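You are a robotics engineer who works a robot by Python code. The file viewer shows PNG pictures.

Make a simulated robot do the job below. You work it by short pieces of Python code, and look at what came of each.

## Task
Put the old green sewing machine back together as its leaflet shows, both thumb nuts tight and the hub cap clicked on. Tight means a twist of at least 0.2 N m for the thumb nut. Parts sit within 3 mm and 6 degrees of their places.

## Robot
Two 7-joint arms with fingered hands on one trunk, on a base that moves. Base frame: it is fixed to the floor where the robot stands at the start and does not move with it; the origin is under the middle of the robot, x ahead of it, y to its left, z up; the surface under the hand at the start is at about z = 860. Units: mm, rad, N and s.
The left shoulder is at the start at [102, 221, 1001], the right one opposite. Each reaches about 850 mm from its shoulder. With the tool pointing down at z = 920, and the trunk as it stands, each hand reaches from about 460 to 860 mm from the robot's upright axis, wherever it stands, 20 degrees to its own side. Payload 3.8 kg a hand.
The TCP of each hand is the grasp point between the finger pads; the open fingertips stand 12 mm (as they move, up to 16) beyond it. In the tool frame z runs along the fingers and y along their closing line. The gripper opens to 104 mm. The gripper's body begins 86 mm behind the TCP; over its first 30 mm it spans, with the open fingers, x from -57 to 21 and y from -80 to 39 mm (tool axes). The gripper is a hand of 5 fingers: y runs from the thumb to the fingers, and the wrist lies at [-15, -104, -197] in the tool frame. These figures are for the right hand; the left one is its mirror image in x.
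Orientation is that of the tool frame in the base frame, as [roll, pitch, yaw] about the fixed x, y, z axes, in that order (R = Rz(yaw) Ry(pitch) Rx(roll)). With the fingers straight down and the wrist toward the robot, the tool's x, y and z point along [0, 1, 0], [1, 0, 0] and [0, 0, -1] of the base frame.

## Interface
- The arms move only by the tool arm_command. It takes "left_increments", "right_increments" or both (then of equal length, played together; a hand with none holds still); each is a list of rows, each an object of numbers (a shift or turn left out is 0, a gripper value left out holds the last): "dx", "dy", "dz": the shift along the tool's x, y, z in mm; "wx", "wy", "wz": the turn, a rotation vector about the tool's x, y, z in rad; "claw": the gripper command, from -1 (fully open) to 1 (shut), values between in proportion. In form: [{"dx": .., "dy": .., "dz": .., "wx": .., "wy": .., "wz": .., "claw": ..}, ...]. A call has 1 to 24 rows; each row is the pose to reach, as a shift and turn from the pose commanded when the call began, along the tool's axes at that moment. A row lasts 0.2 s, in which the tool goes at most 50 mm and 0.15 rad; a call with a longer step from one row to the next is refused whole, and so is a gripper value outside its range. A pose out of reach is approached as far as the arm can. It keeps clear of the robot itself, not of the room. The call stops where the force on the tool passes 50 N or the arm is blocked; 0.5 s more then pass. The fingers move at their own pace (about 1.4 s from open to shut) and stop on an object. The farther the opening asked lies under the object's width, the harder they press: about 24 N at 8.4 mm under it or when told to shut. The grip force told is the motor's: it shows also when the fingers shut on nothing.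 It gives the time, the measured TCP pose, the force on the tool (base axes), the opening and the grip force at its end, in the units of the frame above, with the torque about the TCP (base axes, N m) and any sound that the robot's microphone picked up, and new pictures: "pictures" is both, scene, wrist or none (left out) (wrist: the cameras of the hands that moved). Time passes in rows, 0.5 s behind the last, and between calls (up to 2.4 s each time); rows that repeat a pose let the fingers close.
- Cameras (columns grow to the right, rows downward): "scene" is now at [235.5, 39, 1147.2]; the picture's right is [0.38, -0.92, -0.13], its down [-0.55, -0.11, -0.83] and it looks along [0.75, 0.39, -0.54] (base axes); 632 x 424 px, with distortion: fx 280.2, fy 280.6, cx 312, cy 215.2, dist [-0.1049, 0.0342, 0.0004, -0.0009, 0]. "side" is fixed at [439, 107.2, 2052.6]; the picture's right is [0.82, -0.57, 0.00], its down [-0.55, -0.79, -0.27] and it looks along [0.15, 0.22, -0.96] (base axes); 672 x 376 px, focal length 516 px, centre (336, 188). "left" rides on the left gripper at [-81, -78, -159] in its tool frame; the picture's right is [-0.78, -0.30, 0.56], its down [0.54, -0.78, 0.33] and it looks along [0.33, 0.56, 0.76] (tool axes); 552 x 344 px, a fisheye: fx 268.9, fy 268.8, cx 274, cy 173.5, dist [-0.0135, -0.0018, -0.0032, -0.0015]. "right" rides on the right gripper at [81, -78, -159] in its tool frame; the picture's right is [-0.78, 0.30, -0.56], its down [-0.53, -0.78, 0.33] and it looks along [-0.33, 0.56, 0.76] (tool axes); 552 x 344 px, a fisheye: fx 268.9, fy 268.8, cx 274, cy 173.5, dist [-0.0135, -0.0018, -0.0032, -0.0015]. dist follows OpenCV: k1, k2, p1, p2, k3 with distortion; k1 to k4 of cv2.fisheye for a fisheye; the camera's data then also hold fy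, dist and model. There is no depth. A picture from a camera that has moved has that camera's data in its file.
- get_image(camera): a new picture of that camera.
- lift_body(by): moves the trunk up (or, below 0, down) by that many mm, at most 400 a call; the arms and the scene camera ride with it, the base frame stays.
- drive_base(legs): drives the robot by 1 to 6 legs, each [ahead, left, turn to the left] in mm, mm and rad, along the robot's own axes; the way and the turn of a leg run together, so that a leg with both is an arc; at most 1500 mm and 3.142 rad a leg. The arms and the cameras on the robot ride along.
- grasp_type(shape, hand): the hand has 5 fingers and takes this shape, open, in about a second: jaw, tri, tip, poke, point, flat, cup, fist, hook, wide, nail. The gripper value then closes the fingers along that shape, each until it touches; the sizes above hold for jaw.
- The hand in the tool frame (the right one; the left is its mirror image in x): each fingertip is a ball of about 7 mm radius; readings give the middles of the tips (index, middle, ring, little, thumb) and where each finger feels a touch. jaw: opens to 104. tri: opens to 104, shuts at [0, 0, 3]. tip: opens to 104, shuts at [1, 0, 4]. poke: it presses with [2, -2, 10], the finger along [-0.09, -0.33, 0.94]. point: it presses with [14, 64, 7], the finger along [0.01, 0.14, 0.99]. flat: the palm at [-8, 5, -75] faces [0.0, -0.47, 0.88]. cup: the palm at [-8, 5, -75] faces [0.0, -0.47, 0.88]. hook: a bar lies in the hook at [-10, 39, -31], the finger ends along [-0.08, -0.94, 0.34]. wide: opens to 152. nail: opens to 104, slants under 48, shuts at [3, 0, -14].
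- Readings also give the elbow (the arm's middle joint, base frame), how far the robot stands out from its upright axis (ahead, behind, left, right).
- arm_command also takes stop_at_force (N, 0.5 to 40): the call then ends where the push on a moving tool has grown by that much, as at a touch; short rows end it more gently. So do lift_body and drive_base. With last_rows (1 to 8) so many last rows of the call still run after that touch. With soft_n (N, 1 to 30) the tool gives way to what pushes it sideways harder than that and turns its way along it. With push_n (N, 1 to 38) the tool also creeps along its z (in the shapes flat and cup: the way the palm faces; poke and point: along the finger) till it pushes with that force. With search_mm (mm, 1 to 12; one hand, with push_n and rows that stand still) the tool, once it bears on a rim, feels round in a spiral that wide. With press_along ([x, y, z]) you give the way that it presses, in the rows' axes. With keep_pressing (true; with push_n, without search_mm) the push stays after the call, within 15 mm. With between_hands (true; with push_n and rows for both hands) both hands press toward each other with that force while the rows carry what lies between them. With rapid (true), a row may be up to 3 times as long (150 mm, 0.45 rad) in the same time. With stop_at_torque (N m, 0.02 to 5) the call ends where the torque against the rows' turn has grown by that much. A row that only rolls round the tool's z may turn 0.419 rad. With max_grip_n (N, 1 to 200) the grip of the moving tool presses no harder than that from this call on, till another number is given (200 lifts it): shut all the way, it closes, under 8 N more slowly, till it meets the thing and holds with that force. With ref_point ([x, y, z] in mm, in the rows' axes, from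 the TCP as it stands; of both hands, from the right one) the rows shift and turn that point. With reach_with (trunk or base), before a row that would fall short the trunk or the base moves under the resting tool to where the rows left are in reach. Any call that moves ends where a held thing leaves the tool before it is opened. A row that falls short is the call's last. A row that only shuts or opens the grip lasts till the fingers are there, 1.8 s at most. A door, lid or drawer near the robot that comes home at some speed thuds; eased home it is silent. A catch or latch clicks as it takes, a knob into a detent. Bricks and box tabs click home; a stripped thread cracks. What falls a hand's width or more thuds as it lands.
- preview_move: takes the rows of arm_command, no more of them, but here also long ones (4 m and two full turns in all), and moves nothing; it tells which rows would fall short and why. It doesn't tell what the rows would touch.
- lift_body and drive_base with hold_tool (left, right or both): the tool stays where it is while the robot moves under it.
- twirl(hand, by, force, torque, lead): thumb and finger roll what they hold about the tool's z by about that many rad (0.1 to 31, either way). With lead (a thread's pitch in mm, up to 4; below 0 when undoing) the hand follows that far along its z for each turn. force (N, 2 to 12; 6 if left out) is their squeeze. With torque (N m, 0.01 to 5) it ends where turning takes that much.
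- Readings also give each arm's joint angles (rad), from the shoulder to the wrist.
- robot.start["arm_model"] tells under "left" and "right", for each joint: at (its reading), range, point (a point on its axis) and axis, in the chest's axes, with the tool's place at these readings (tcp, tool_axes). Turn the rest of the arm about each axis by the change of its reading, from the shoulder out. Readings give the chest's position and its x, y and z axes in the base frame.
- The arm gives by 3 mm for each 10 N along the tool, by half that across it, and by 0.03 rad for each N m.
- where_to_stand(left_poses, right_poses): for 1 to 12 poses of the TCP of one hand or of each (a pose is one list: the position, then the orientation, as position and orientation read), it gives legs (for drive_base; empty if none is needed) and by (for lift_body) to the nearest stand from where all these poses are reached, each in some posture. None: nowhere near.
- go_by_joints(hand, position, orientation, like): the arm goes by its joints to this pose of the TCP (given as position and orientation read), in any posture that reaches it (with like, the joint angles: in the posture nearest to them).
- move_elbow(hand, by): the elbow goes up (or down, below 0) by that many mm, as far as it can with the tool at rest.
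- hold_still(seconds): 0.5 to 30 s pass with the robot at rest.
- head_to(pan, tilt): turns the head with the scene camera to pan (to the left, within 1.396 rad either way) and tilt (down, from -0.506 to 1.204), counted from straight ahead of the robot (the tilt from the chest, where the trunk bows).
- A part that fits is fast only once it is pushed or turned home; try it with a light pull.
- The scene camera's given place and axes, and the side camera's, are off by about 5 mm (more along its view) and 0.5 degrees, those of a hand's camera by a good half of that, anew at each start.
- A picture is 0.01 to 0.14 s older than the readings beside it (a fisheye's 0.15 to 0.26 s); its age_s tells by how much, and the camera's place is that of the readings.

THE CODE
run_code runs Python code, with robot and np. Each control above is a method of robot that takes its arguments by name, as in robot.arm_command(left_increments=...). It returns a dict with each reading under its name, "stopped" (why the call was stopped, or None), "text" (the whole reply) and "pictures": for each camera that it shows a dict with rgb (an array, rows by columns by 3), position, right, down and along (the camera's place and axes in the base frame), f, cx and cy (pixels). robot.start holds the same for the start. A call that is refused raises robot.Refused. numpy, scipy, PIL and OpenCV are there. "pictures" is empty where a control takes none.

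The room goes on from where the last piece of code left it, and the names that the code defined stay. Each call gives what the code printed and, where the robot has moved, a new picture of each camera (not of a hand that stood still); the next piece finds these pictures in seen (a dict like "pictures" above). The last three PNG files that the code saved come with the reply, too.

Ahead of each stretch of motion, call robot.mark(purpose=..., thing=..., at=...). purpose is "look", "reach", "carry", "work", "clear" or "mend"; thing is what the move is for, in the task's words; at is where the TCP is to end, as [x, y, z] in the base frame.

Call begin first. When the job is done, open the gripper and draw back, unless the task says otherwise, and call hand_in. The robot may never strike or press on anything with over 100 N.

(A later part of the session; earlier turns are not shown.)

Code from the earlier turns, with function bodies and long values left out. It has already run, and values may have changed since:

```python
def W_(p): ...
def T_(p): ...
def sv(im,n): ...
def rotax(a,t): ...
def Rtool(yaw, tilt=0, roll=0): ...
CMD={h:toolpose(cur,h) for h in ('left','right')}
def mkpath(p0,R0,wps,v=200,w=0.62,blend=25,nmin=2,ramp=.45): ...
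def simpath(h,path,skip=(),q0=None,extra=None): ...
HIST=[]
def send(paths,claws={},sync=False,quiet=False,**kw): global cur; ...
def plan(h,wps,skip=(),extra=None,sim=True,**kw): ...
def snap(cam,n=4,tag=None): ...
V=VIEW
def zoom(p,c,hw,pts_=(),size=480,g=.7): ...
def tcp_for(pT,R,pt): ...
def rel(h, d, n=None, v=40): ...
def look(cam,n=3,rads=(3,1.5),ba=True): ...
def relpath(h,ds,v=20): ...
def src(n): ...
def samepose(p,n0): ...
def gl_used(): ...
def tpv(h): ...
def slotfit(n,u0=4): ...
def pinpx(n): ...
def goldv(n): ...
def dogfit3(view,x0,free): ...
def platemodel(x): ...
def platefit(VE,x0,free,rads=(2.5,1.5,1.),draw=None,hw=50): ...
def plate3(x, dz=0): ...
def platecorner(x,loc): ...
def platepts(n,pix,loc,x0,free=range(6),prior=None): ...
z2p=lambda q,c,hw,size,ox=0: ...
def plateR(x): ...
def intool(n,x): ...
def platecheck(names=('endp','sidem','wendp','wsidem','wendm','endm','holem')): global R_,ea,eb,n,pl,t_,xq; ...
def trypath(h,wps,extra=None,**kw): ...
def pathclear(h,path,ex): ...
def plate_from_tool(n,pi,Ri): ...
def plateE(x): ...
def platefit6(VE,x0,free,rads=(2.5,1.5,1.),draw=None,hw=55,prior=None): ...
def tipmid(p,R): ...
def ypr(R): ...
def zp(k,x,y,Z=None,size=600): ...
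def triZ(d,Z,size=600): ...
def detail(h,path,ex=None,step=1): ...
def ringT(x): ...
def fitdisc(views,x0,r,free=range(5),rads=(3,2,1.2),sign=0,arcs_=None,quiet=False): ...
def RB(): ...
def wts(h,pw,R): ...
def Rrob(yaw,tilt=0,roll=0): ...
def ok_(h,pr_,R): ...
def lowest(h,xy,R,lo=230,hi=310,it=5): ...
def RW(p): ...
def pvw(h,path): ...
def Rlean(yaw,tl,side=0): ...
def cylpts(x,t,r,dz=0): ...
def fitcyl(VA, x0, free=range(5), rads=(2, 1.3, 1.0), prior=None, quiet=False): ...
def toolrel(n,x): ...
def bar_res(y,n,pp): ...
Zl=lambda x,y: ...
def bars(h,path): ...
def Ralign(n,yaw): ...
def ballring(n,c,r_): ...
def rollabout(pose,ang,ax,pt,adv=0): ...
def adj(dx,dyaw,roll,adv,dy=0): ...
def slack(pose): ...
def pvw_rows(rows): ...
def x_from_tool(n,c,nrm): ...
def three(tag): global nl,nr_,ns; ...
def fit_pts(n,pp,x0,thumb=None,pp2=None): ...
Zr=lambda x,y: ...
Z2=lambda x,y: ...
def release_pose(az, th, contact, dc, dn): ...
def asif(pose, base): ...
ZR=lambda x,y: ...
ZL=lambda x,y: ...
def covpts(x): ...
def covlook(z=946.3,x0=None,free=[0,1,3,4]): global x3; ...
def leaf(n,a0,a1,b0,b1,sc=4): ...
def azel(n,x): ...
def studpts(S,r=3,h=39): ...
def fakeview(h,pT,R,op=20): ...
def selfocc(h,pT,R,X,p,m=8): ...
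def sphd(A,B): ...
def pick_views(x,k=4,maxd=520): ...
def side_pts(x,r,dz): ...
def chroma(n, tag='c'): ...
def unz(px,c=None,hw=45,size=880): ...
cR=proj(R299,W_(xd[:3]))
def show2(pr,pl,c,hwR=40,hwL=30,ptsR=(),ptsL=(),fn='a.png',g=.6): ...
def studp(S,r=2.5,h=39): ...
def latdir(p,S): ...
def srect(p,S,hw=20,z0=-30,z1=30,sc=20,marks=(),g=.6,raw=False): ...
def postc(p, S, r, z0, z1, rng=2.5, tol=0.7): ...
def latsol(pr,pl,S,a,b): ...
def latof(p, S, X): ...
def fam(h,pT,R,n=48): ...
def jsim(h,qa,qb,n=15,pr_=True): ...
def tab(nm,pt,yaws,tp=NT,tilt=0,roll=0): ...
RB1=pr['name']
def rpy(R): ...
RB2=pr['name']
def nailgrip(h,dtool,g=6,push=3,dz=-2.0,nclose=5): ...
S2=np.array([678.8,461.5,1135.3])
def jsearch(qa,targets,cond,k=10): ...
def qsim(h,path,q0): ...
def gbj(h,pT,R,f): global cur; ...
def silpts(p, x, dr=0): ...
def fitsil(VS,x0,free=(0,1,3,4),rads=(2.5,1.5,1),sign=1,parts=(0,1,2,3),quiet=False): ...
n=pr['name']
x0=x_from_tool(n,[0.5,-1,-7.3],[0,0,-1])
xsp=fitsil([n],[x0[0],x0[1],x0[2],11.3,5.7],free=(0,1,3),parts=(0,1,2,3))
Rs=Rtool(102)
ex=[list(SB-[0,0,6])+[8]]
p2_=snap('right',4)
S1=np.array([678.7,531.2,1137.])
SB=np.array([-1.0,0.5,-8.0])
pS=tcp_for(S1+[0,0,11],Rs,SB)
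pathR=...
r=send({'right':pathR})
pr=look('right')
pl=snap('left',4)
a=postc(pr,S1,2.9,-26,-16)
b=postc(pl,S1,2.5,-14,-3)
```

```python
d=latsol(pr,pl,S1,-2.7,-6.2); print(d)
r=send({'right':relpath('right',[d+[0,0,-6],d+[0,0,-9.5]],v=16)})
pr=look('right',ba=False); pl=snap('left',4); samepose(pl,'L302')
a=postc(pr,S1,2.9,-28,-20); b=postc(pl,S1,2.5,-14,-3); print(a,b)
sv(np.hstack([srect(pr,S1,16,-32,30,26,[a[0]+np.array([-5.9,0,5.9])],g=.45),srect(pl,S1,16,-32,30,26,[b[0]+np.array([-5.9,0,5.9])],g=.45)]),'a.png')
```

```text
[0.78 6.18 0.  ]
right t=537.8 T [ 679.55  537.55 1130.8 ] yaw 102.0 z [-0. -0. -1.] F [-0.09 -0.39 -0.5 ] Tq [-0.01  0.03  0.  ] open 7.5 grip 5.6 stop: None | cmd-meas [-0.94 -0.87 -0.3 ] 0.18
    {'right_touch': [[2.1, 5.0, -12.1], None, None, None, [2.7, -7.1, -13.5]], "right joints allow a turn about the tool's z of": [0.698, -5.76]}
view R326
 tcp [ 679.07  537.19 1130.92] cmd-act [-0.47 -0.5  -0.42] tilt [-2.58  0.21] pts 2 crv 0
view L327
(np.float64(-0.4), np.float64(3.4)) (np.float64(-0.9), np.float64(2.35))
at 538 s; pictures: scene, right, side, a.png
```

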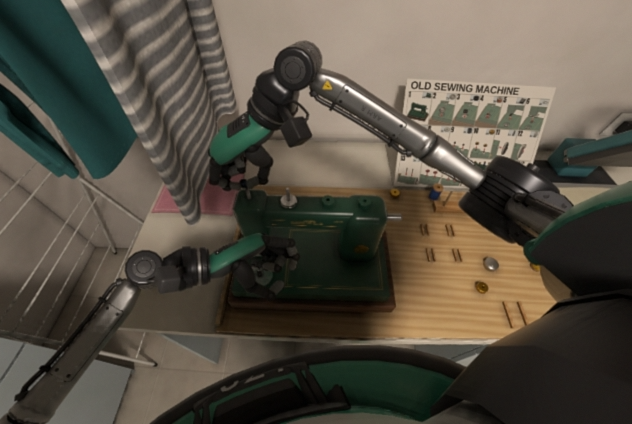

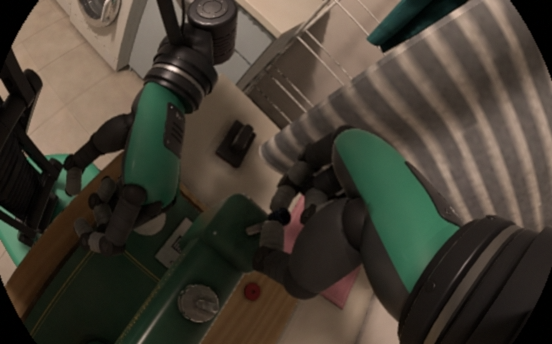

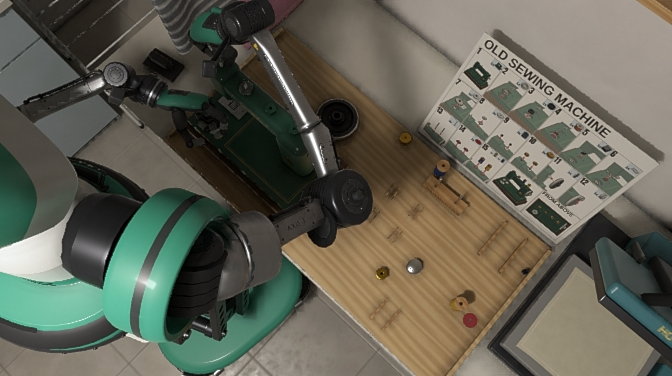

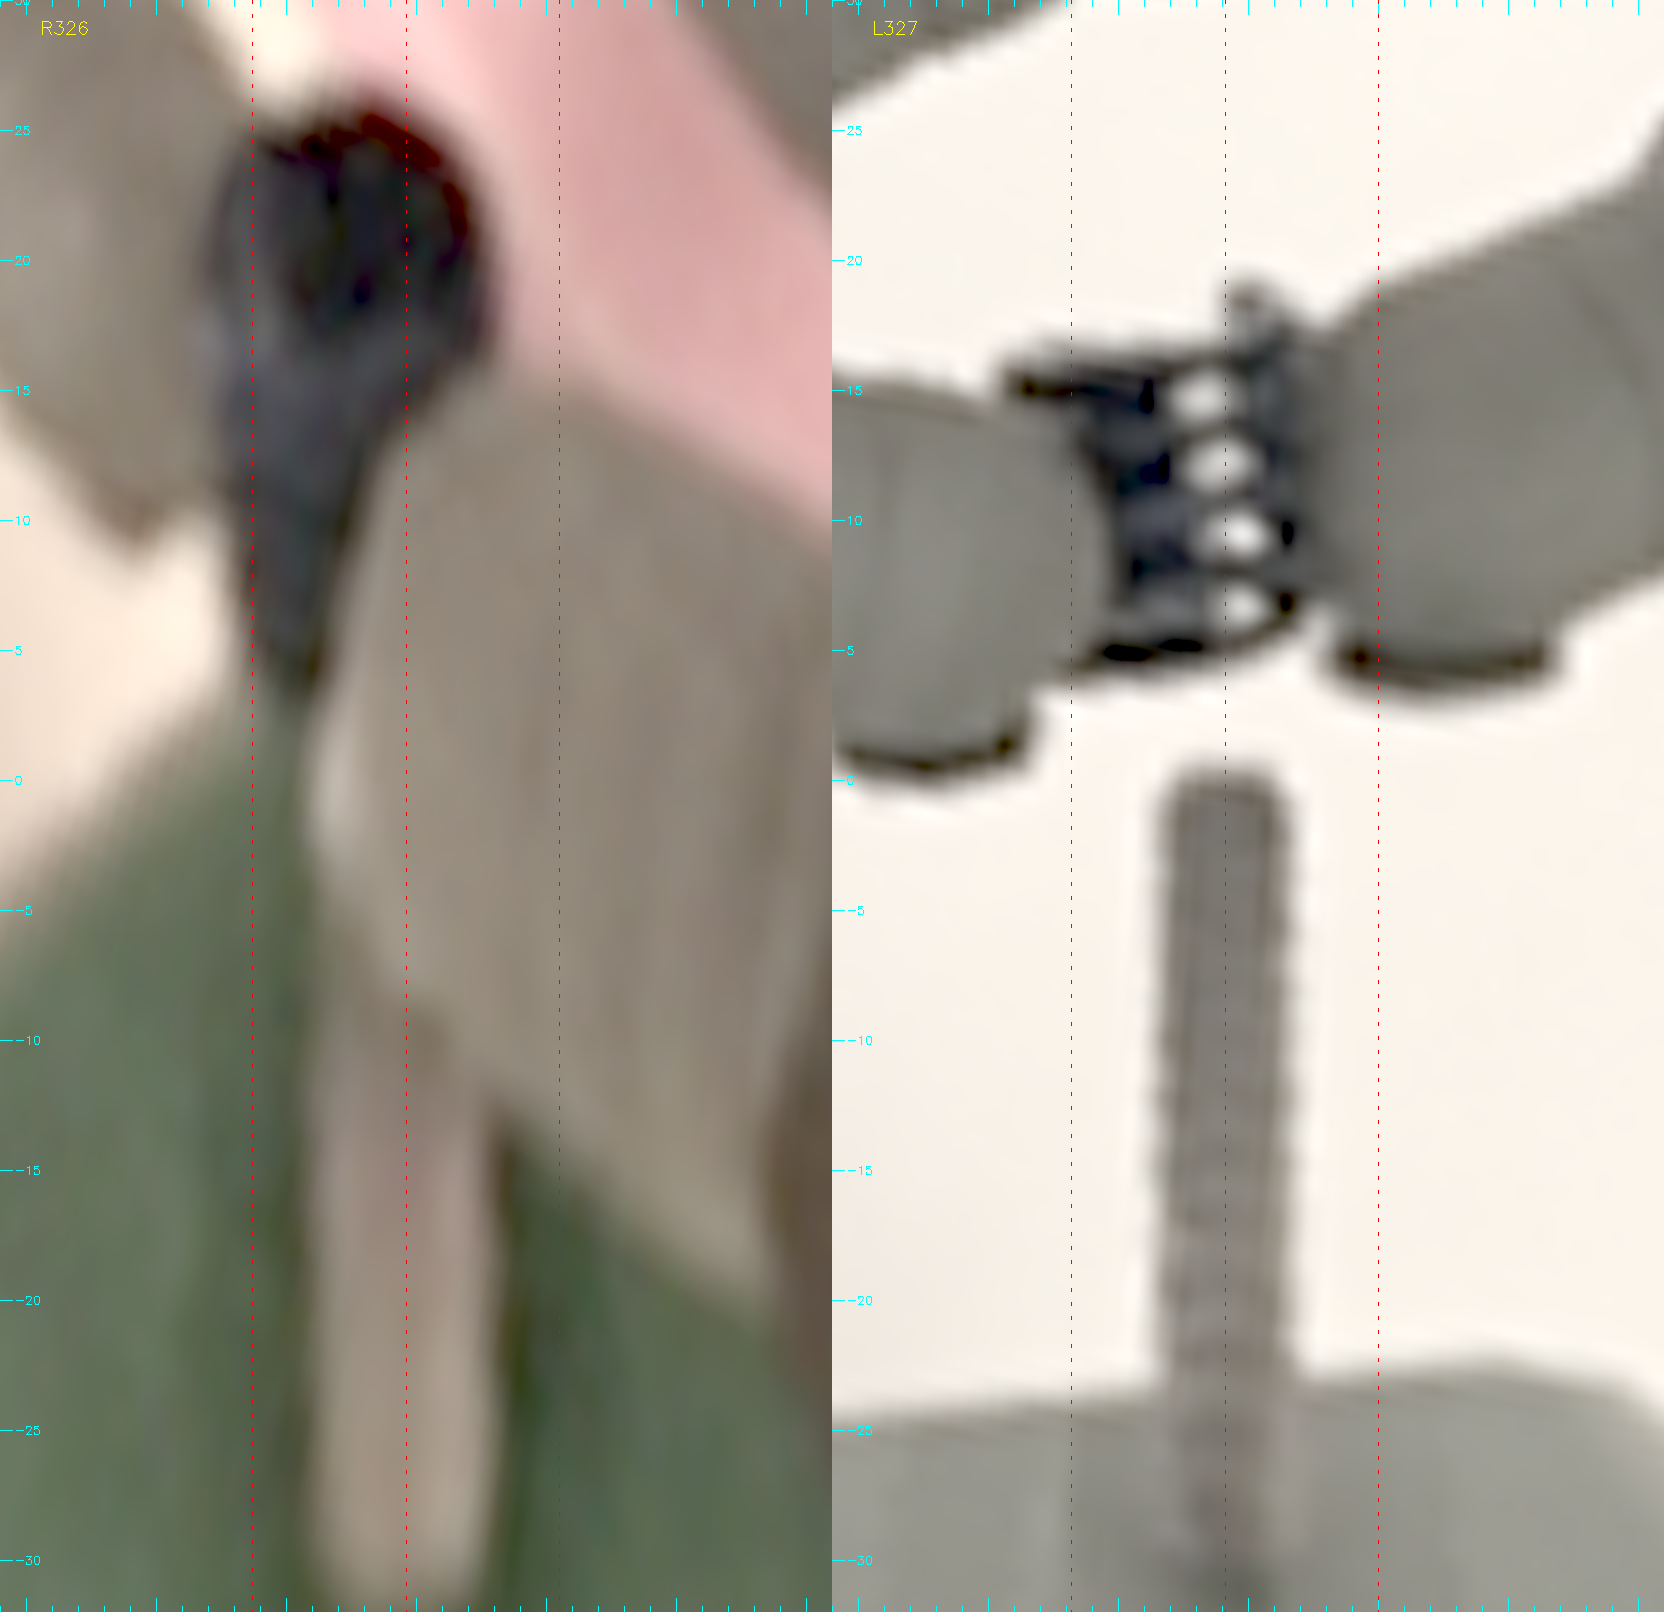

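```python
d=latsol(pr,pl,S1,1.7,2.2); print(d)
p0,R0_=CMD['right']; piv=np.array([0.5,-1.35,-17]); Rn=R0_@rotax([1,0,0],np.radians(-9))
p1=p0+R0_@piv-Rn@piv+W_(d+[0.3,0.6,0])
path=mkpath(p0,R0_,[(p1,Rn)],v=10,w=.2,ramp=.3); simpath('right',path,('stud1',))
r=send({'right':path})
def look2(S,hw=16,z0=-32,z1=30,sc=26,rr=5.9,zr=(-28,-20),zl=(-14,-3),g=.45,rs=2.5):
    global pr,pl
    pr=look('right',ba=False); pl=snap('left',4); samepose(pl,'L302')
    a=postc(pr,S,rs+.4,*zr); b=postc(pl,S,rs,*zl); print(a,b)
    sv(np.hstack([srect(pr,S,hw,z0,z1,sc,[a[0]+np.array([-rr,0,rr])],g=g),srect(pl,S,hw,z0,z1,sc,[b[0]+np.array([-rr,0,rr])],g=g)]),'a.png'); return a,b
a,b=look2(S1)
```

```text
[ 0.44 -2.36  0.  ]
 sim right rows 6 ik True hand (33.4, 'stud2', 24, 5) arm (107.3, 'pillar', 5, 5) jmargin 0.31 elbow [ 593.  129. 1193.] q [ 0.65  0.61 -0.67  1.92 -1.8   1.29  2.61]
right t=539.5 T [ 679.37  537.69 1131.3 ] yaw 102.0 z [-0.03  0.15 -0.99] F [ 0.31 -0.89  0.  ] Tq [ 0.01 -0.02  0.02] open 7.6 grip 5.7 stop: None | cmd-meas [-0.59 -0.18 -0.38] 0.03
    {'right_touch': [[2.0, 4.1, -12.3], None, None, None, [1.9, -6.8, -13.8]], "right joints allow a turn about the tool's z of": [0.349, -5.76]}
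view R328
 tcp [ 678.83  537.36 1130.8 ] cmd-act [-0.04  0.15  0.13] tilt [-32.85 151.68] pts 2 crv 0
view L329
(np.float64(-0.05), np.float64(3.55)) (np.float64(-0.95), np.float64(2.35))
at 539 s; pictures: scene, right, side, a.png
```

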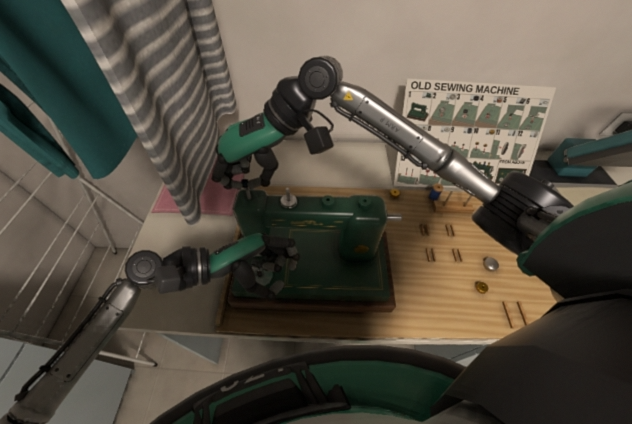

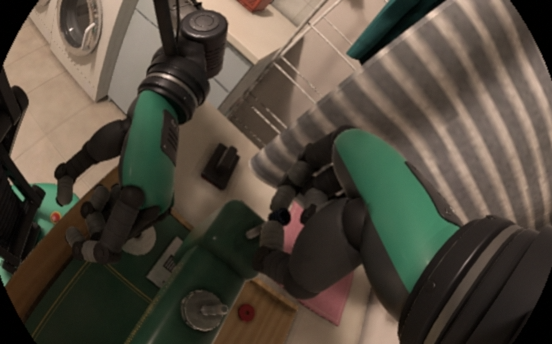

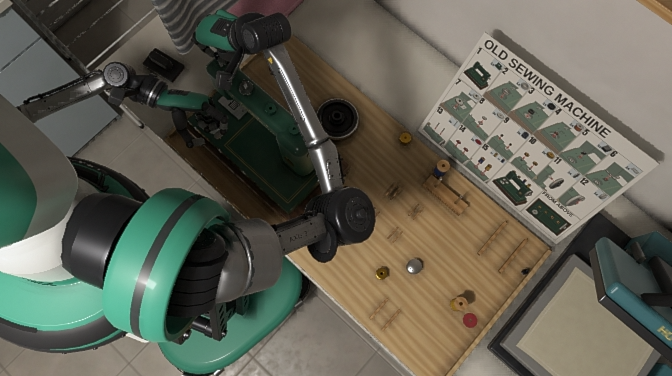

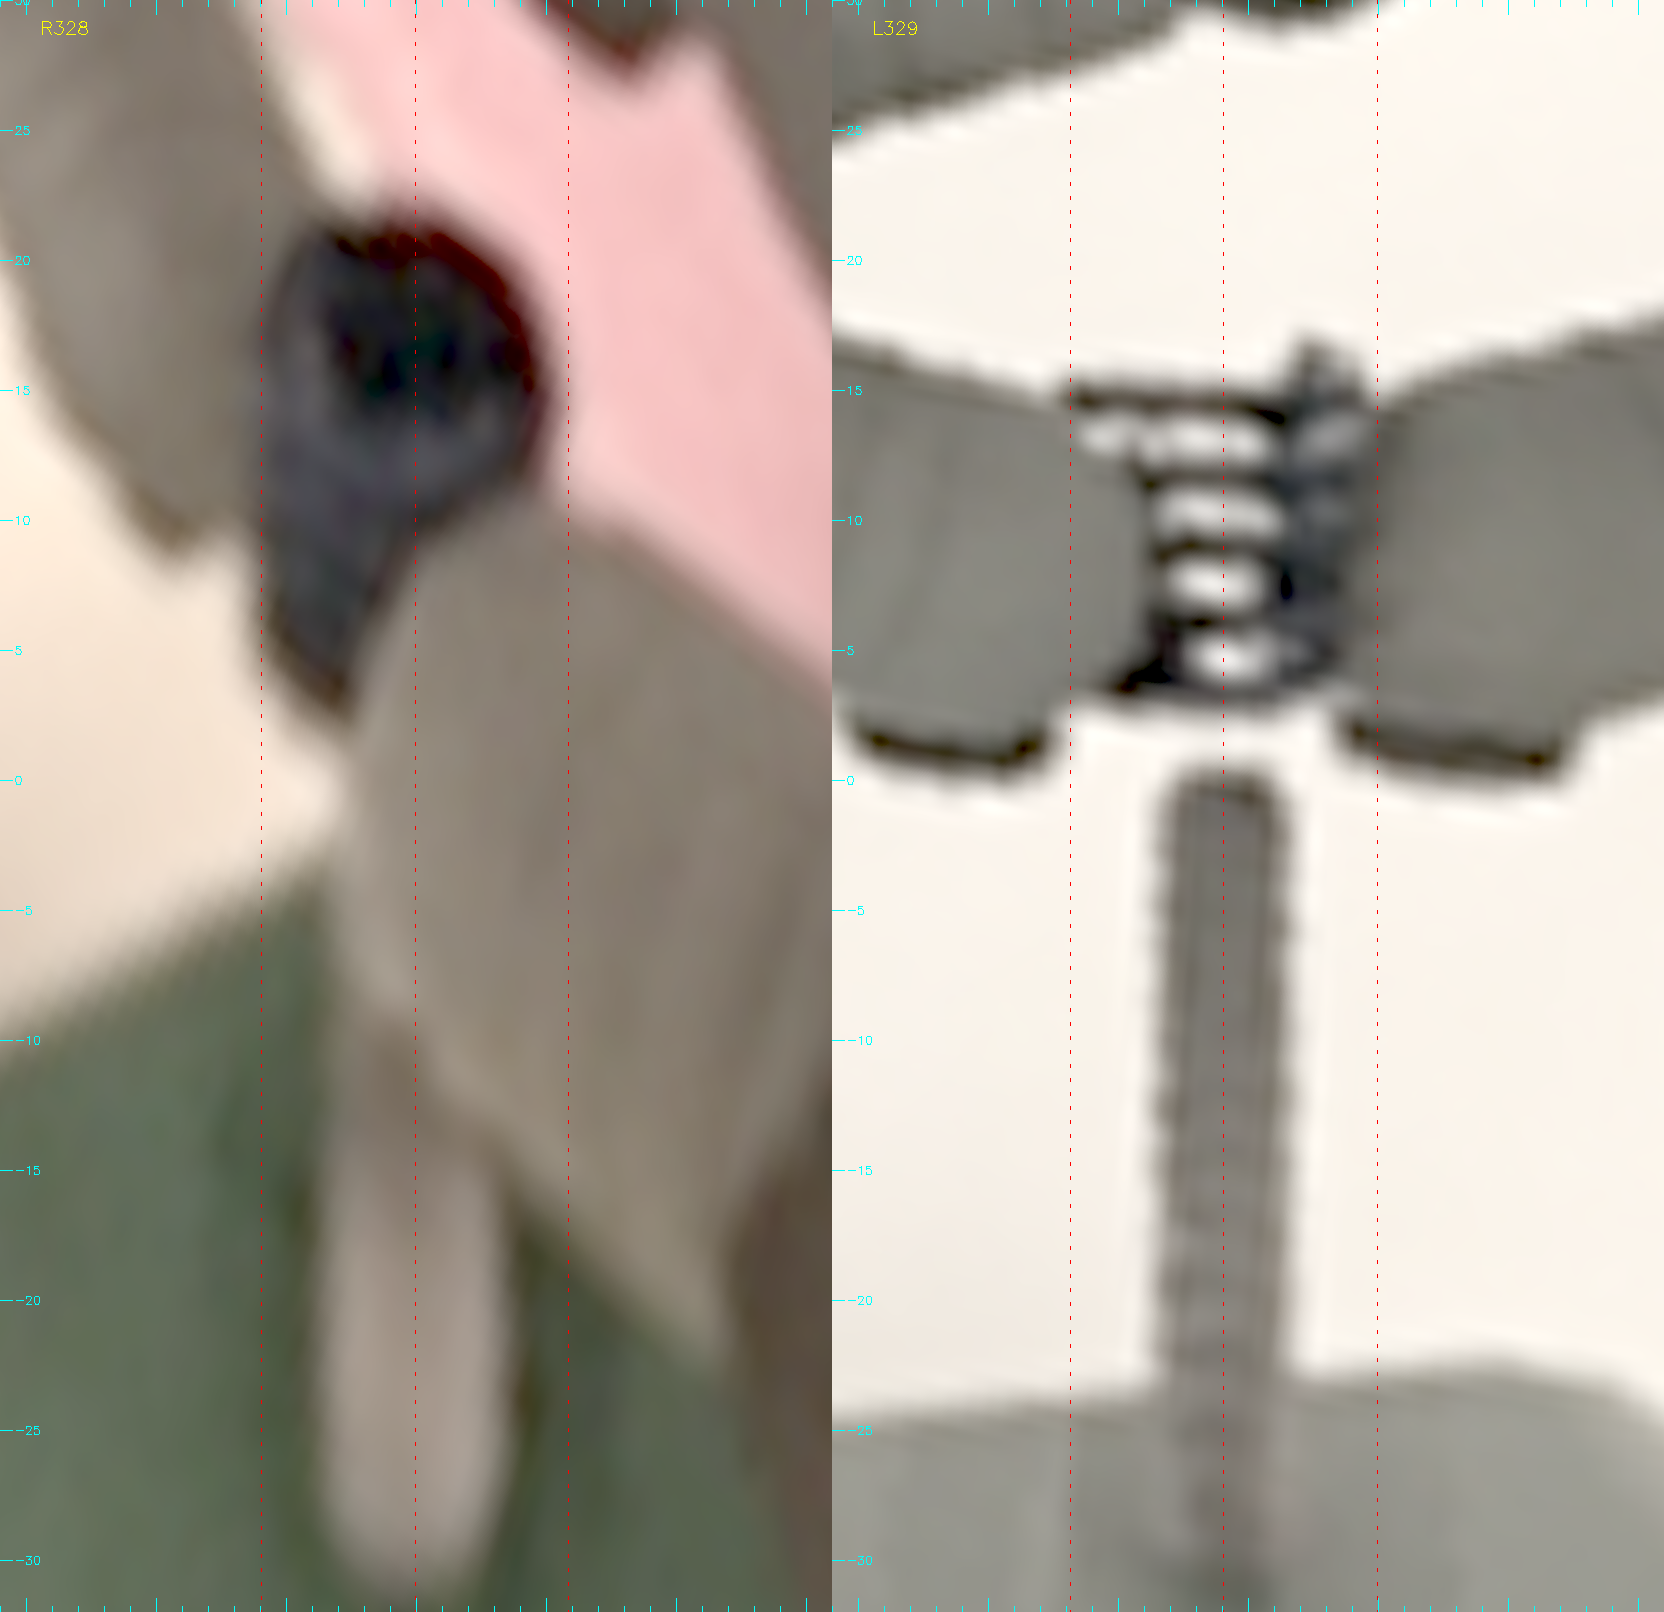

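```python
d=latsol(pr,pl,S1,0.35,0.25)
path=relpath('right',[d+[0,0,-2],d+[0,0,-29]],v=16)
r=send({'right':path},stop_at_force=1.5)
if not r['stopped']: CMD['right']=path[-1]
a,b=look2(S1,z0=-45,z1=17,zr=(-8,-2),zl=(-10,-3))
```

```text
right t=540.6 T [ 678.64  536.73 1129.5 ] yaw 102.0 z [-0.03  0.15 -0.99] F [-0.78 -1.16  0.5 ] Tq [-0.01  0.01 -0.01] open 7.9 grip 6.0 stop: stopped in row 3 (right hand): the force on the tool changed by as much as was asked; the commanded pose now lies on the row's line, as far along as the tool got | cmd-meas [  0.38   0.47 -27.58] 0.14
    {'right_touch': [[2.0, 4.3, -13.0], None, None, None, [2.6, -7.4, -12.9]], "right joints allow a turn about the tool's z of": [0.349, -5.76], 'stopped in row 3 (right hand)': "the force on the tool changed by as much as was asked; the commanded pose now lies on the row's line, as far along as the tool got"}
view R330
 tcp [ 678.67  537.21 1129.31] cmd-act [-0.02 -0.48  0.19] tilt [-32.72 150.34] pts 2 crv 0
view L331
(np.float64(-1.75), np.float64(3.45)) (np.float64(-0.85), np.float64(2.3))
at 541 s; pictures: scene, side, a.png
```

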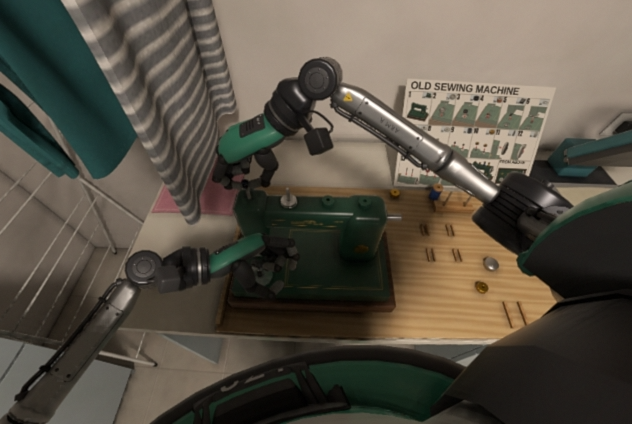

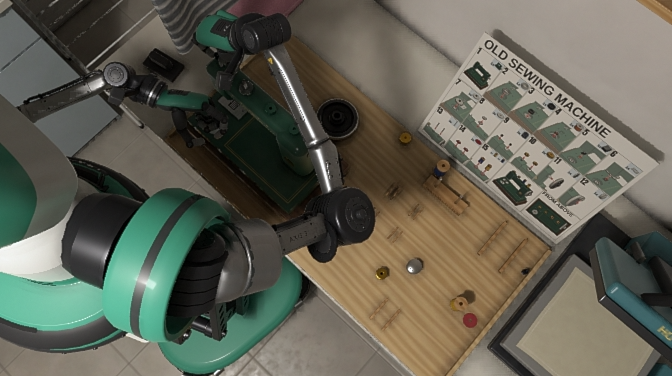

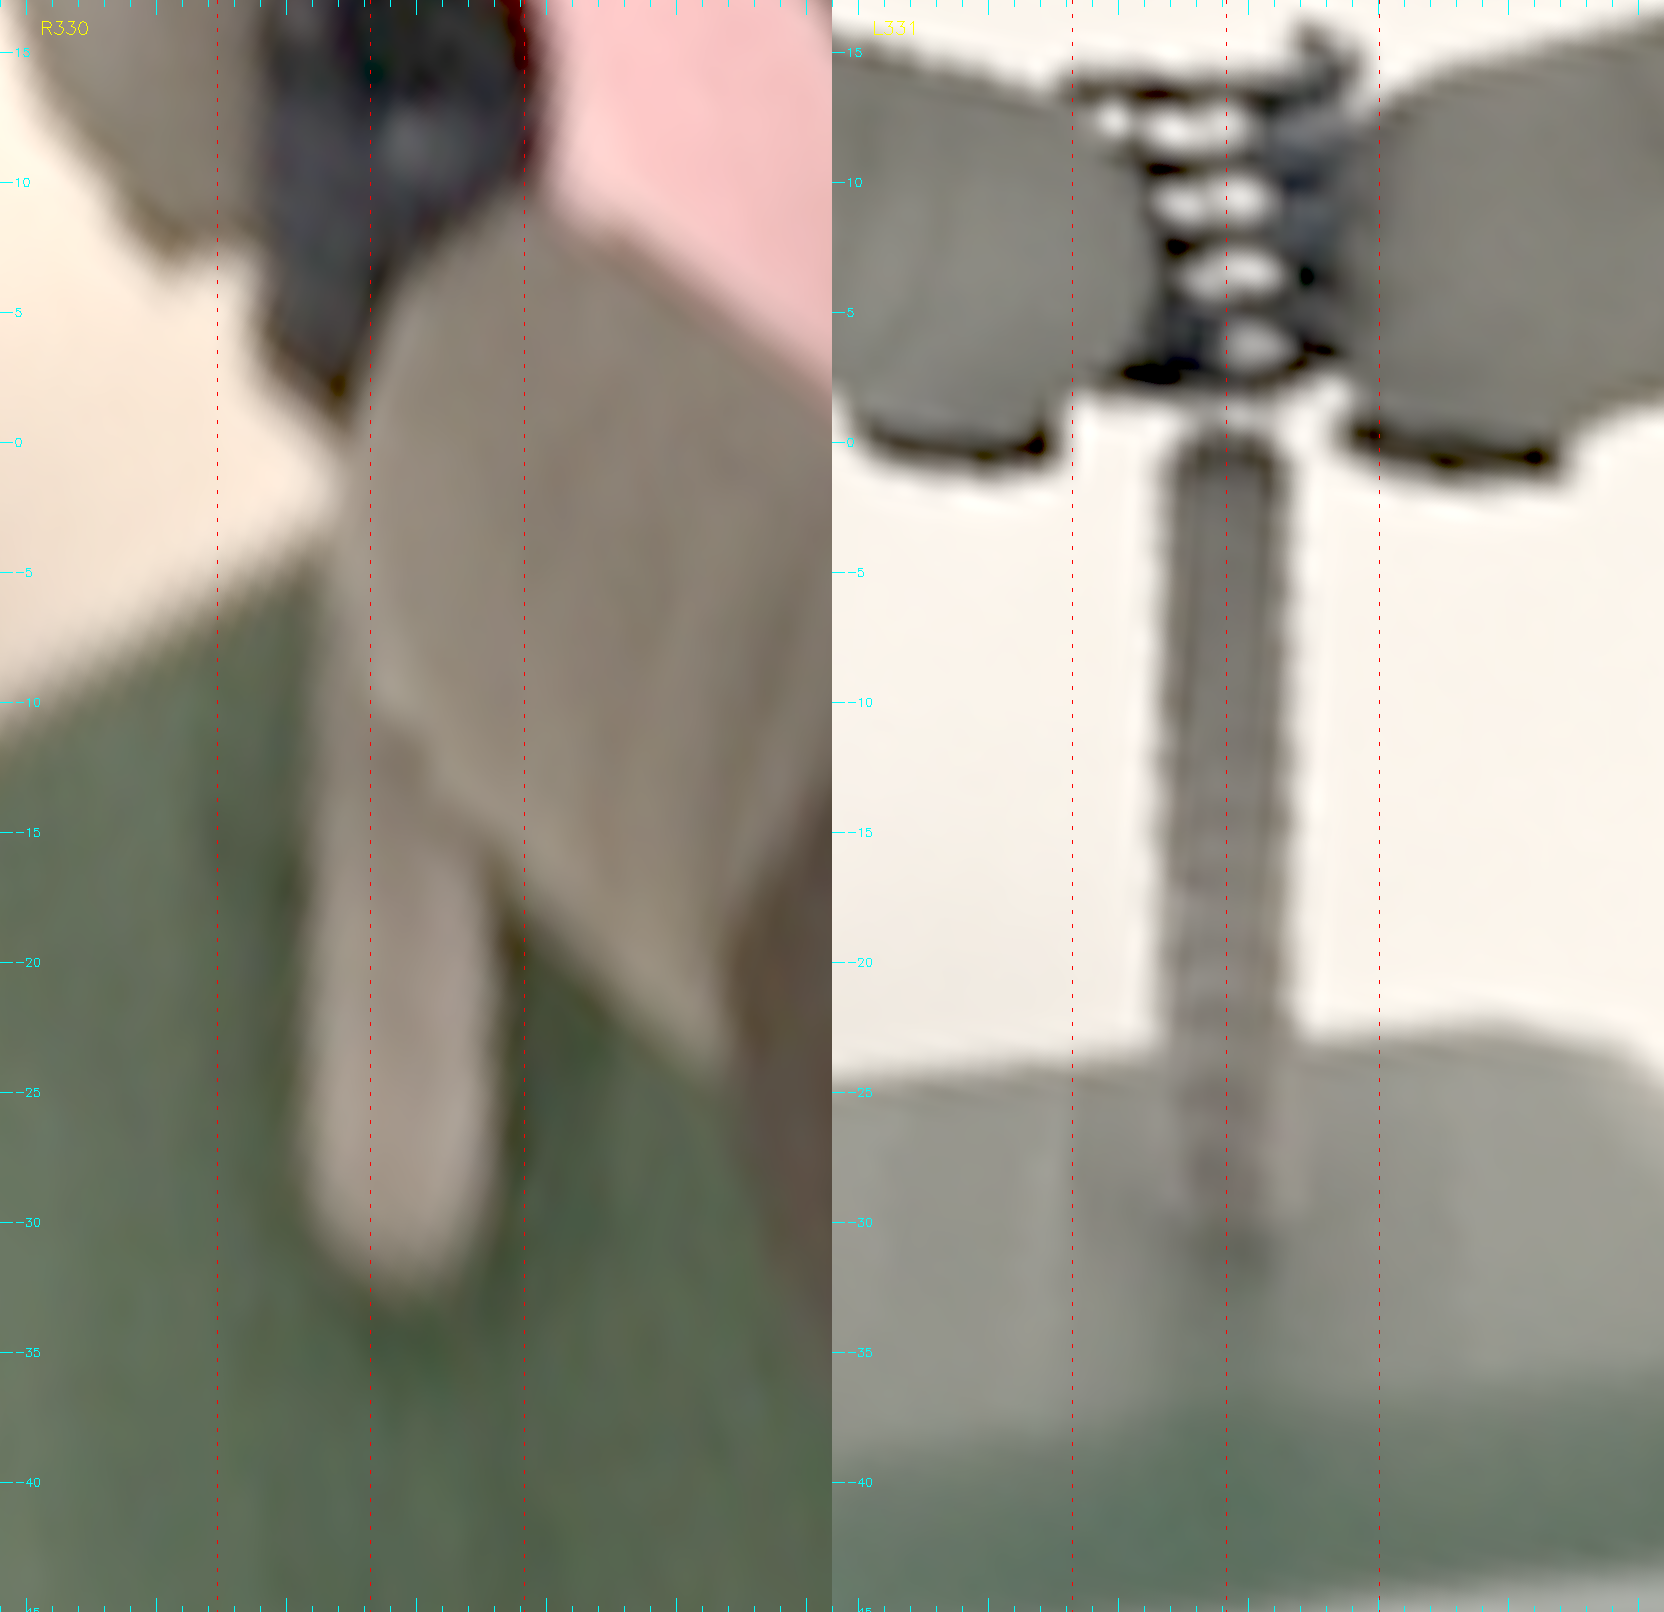

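```python
print(HIST[-1]['text'][-700:])
CMD['right']=(W_(np.r_[T_(path[-1][0])[:2],T_(CMD['right'][0])[2]]),Rn)
path=rel('right',[0,0,-4.2],n=4)
r=send({'right':path},stop_at_force=2.2)
if not r['stopped']: CMD['right']=path[-1]
a,b=look2(S1,z0=-32,z1=24,zr=(-28,-22),zl=(-14,-6))
```

```text
-13.2, -14.6]]
right_touch: [[2.0, 4.3, -13.0], -, -, -, [2.6, -7.4, -12.9]]
right_joint angles: [0.654, 0.607, -0.675, 1.913, -1.803, 1.29, 2.608]
right_elbow: [549.4, 256.3, 1196.5]
right joints allow a turn about the tool's z of: [0.349, -5.76]
trunk travel left (down, up): [-449.0, 7.0]
robot x, y, heading: [185.2, 458.4, 0.619]
stands out: [479.0, 358.0, 443.0, 450.0]
chest position: [163.3, 440.8, 1377.8]
chest axes: [[0.8174, 0.5761, -0.0005], [-0.5761, 0.8174, -0.0001], [0.0004, 0.0004, 1.0]]
head pan, tilt: [-0.351, 0.948]
stopped in row 3 (right hand): the force on the tool changed by as much as was asked; the commanded pose now lies on the row's line, as far along as the tool got
right t=541.8 T [ 679.8   537.29 1125.8 ] yaw 102.0 z [-0.03  0.15 -0.99] F [-0.62 -0.47 -1.4 ] Tq [0.   0.   0.01] open 7.6 grip 5.9 stop: None | cmd-meas [-0.77 -0.09 -0.5 ] 0.03
    {'right_touch': [[2.8, 5.3, -12.3], None, None, None, [2.8, -6.8, -14.7]], "right joints allow a turn about the tool's z of": [0.349, -5.76]}
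view R332
 tcp [ 679.09  537.31 1125.68] cmd-act [-0.06 -0.1  -0.38] tilt [-32.88 151.2 ] pts 2 crv 0
view L333
(np.float64(-0.15), np.float64(3.5)) (np.float64(-0.95), np.float64(2.3))
at 542 s; pictures: scene, right, side, a.png
```

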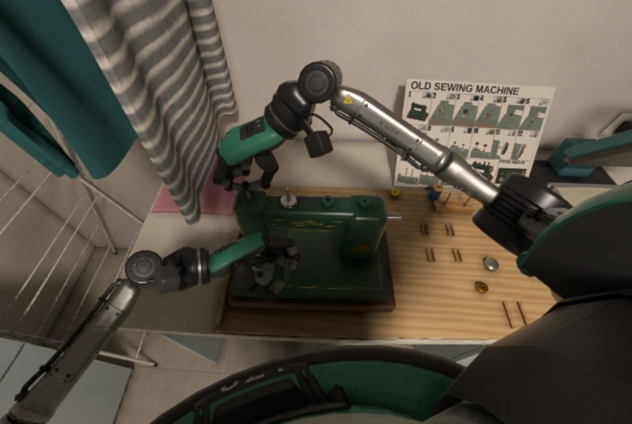

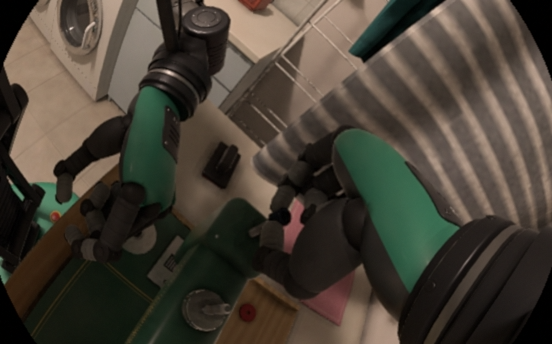

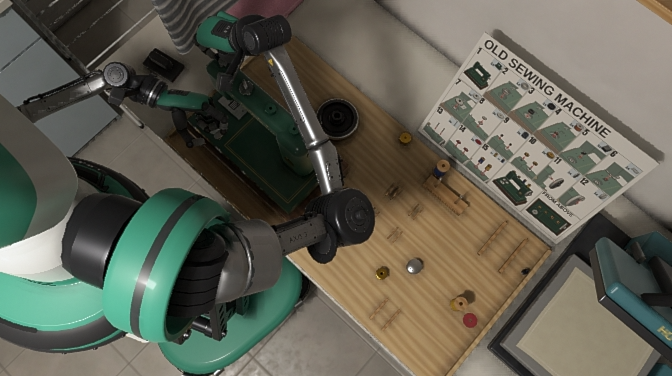

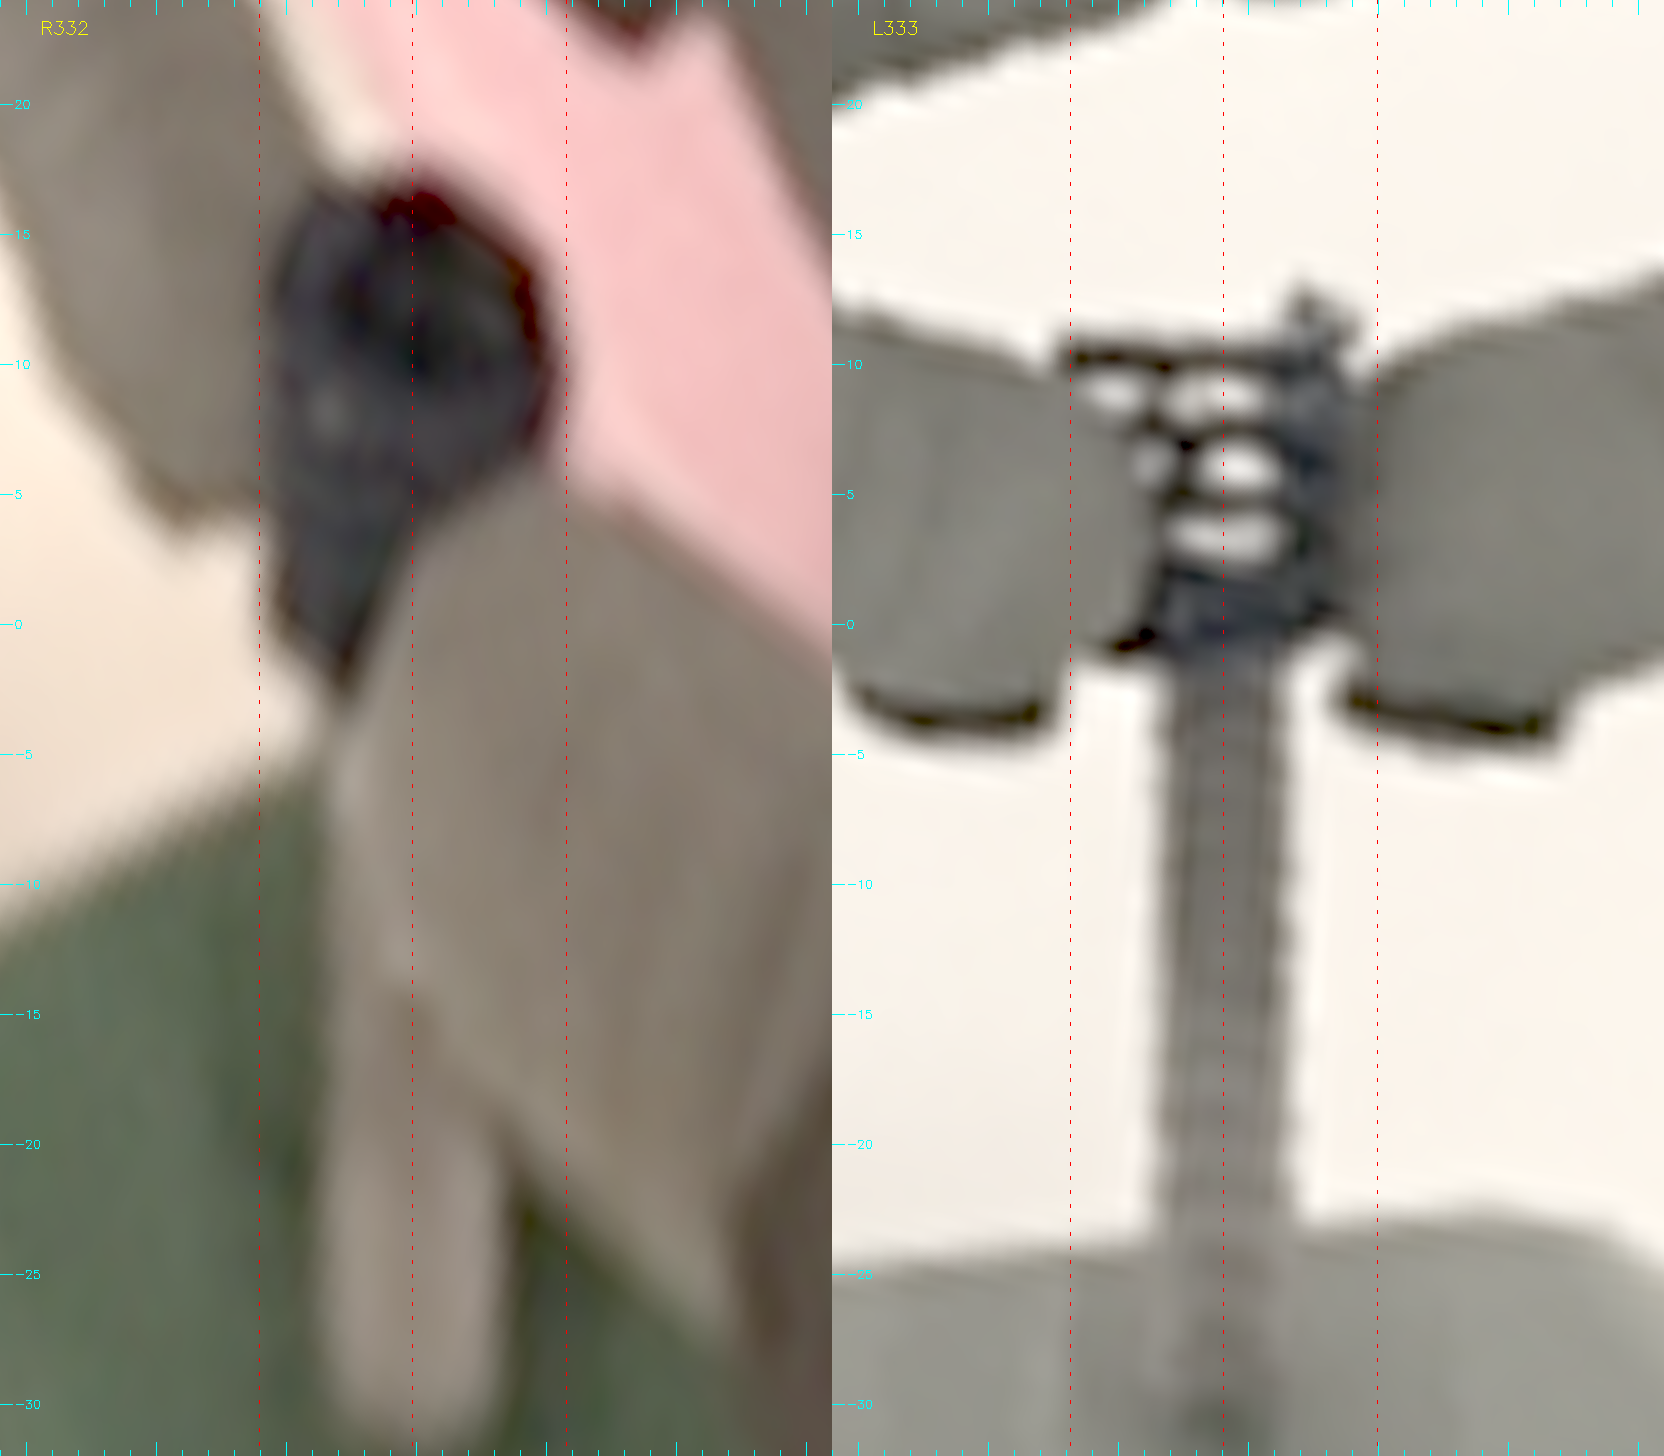

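```python
path=rel('right',[0,0,-5],n=3); p_=path[-1][0]; path+=[(p_+W_([0,0,-3.2*k]),Rn) for k in range(1,7)]
r=send({'right':path},stop_at_force=2.2)
if not r['stopped']: CMD['right']=path[-1]
a,b=look2(S1,z0=-45,z1=15,zr=(-8,-2),zl=(-10,-3))
```

```text
right t=544.5 T [ 680.15  535.67 1101.  ] yaw 102.0 z [-0.03  0.15 -0.99] F [-0.75 -0.14  1.8 ] Tq [-0.04 -0.03  0.01] open 7.6 grip 5.9 stop: stopped in row 9 (right hand): the force on the tool changed by as much as was asked; the commanded pose now lies on the row's line, as far along as the tool got | cmd-meas [-1.12  1.53  0.1 ] 0.14
    {'right_touch': [[2.9, 5.0, -13.5], None, None, None, [2.5, -8.0, -13.6]], "right joints allow a turn about the tool's z of": [0.698, -5.76], 'stopped in row 9 (right hand)': "the force on the tool changed by as much as was asked; the commanded pose now lies on the row's line, as far along as the tool got"}
view R334
 tcp [ 679.34  536.27 1101.47] cmd-act [ 0.81 -0.6  -0.47] tilt [-32.77 151.01] pts 1 crv 38
view L335
(np.float64(-0.5), np.float64(3.55)) (np.float64(-0.85), np.float64(2.3))
at 545 s; pictures: scene, right, side, a.png
```

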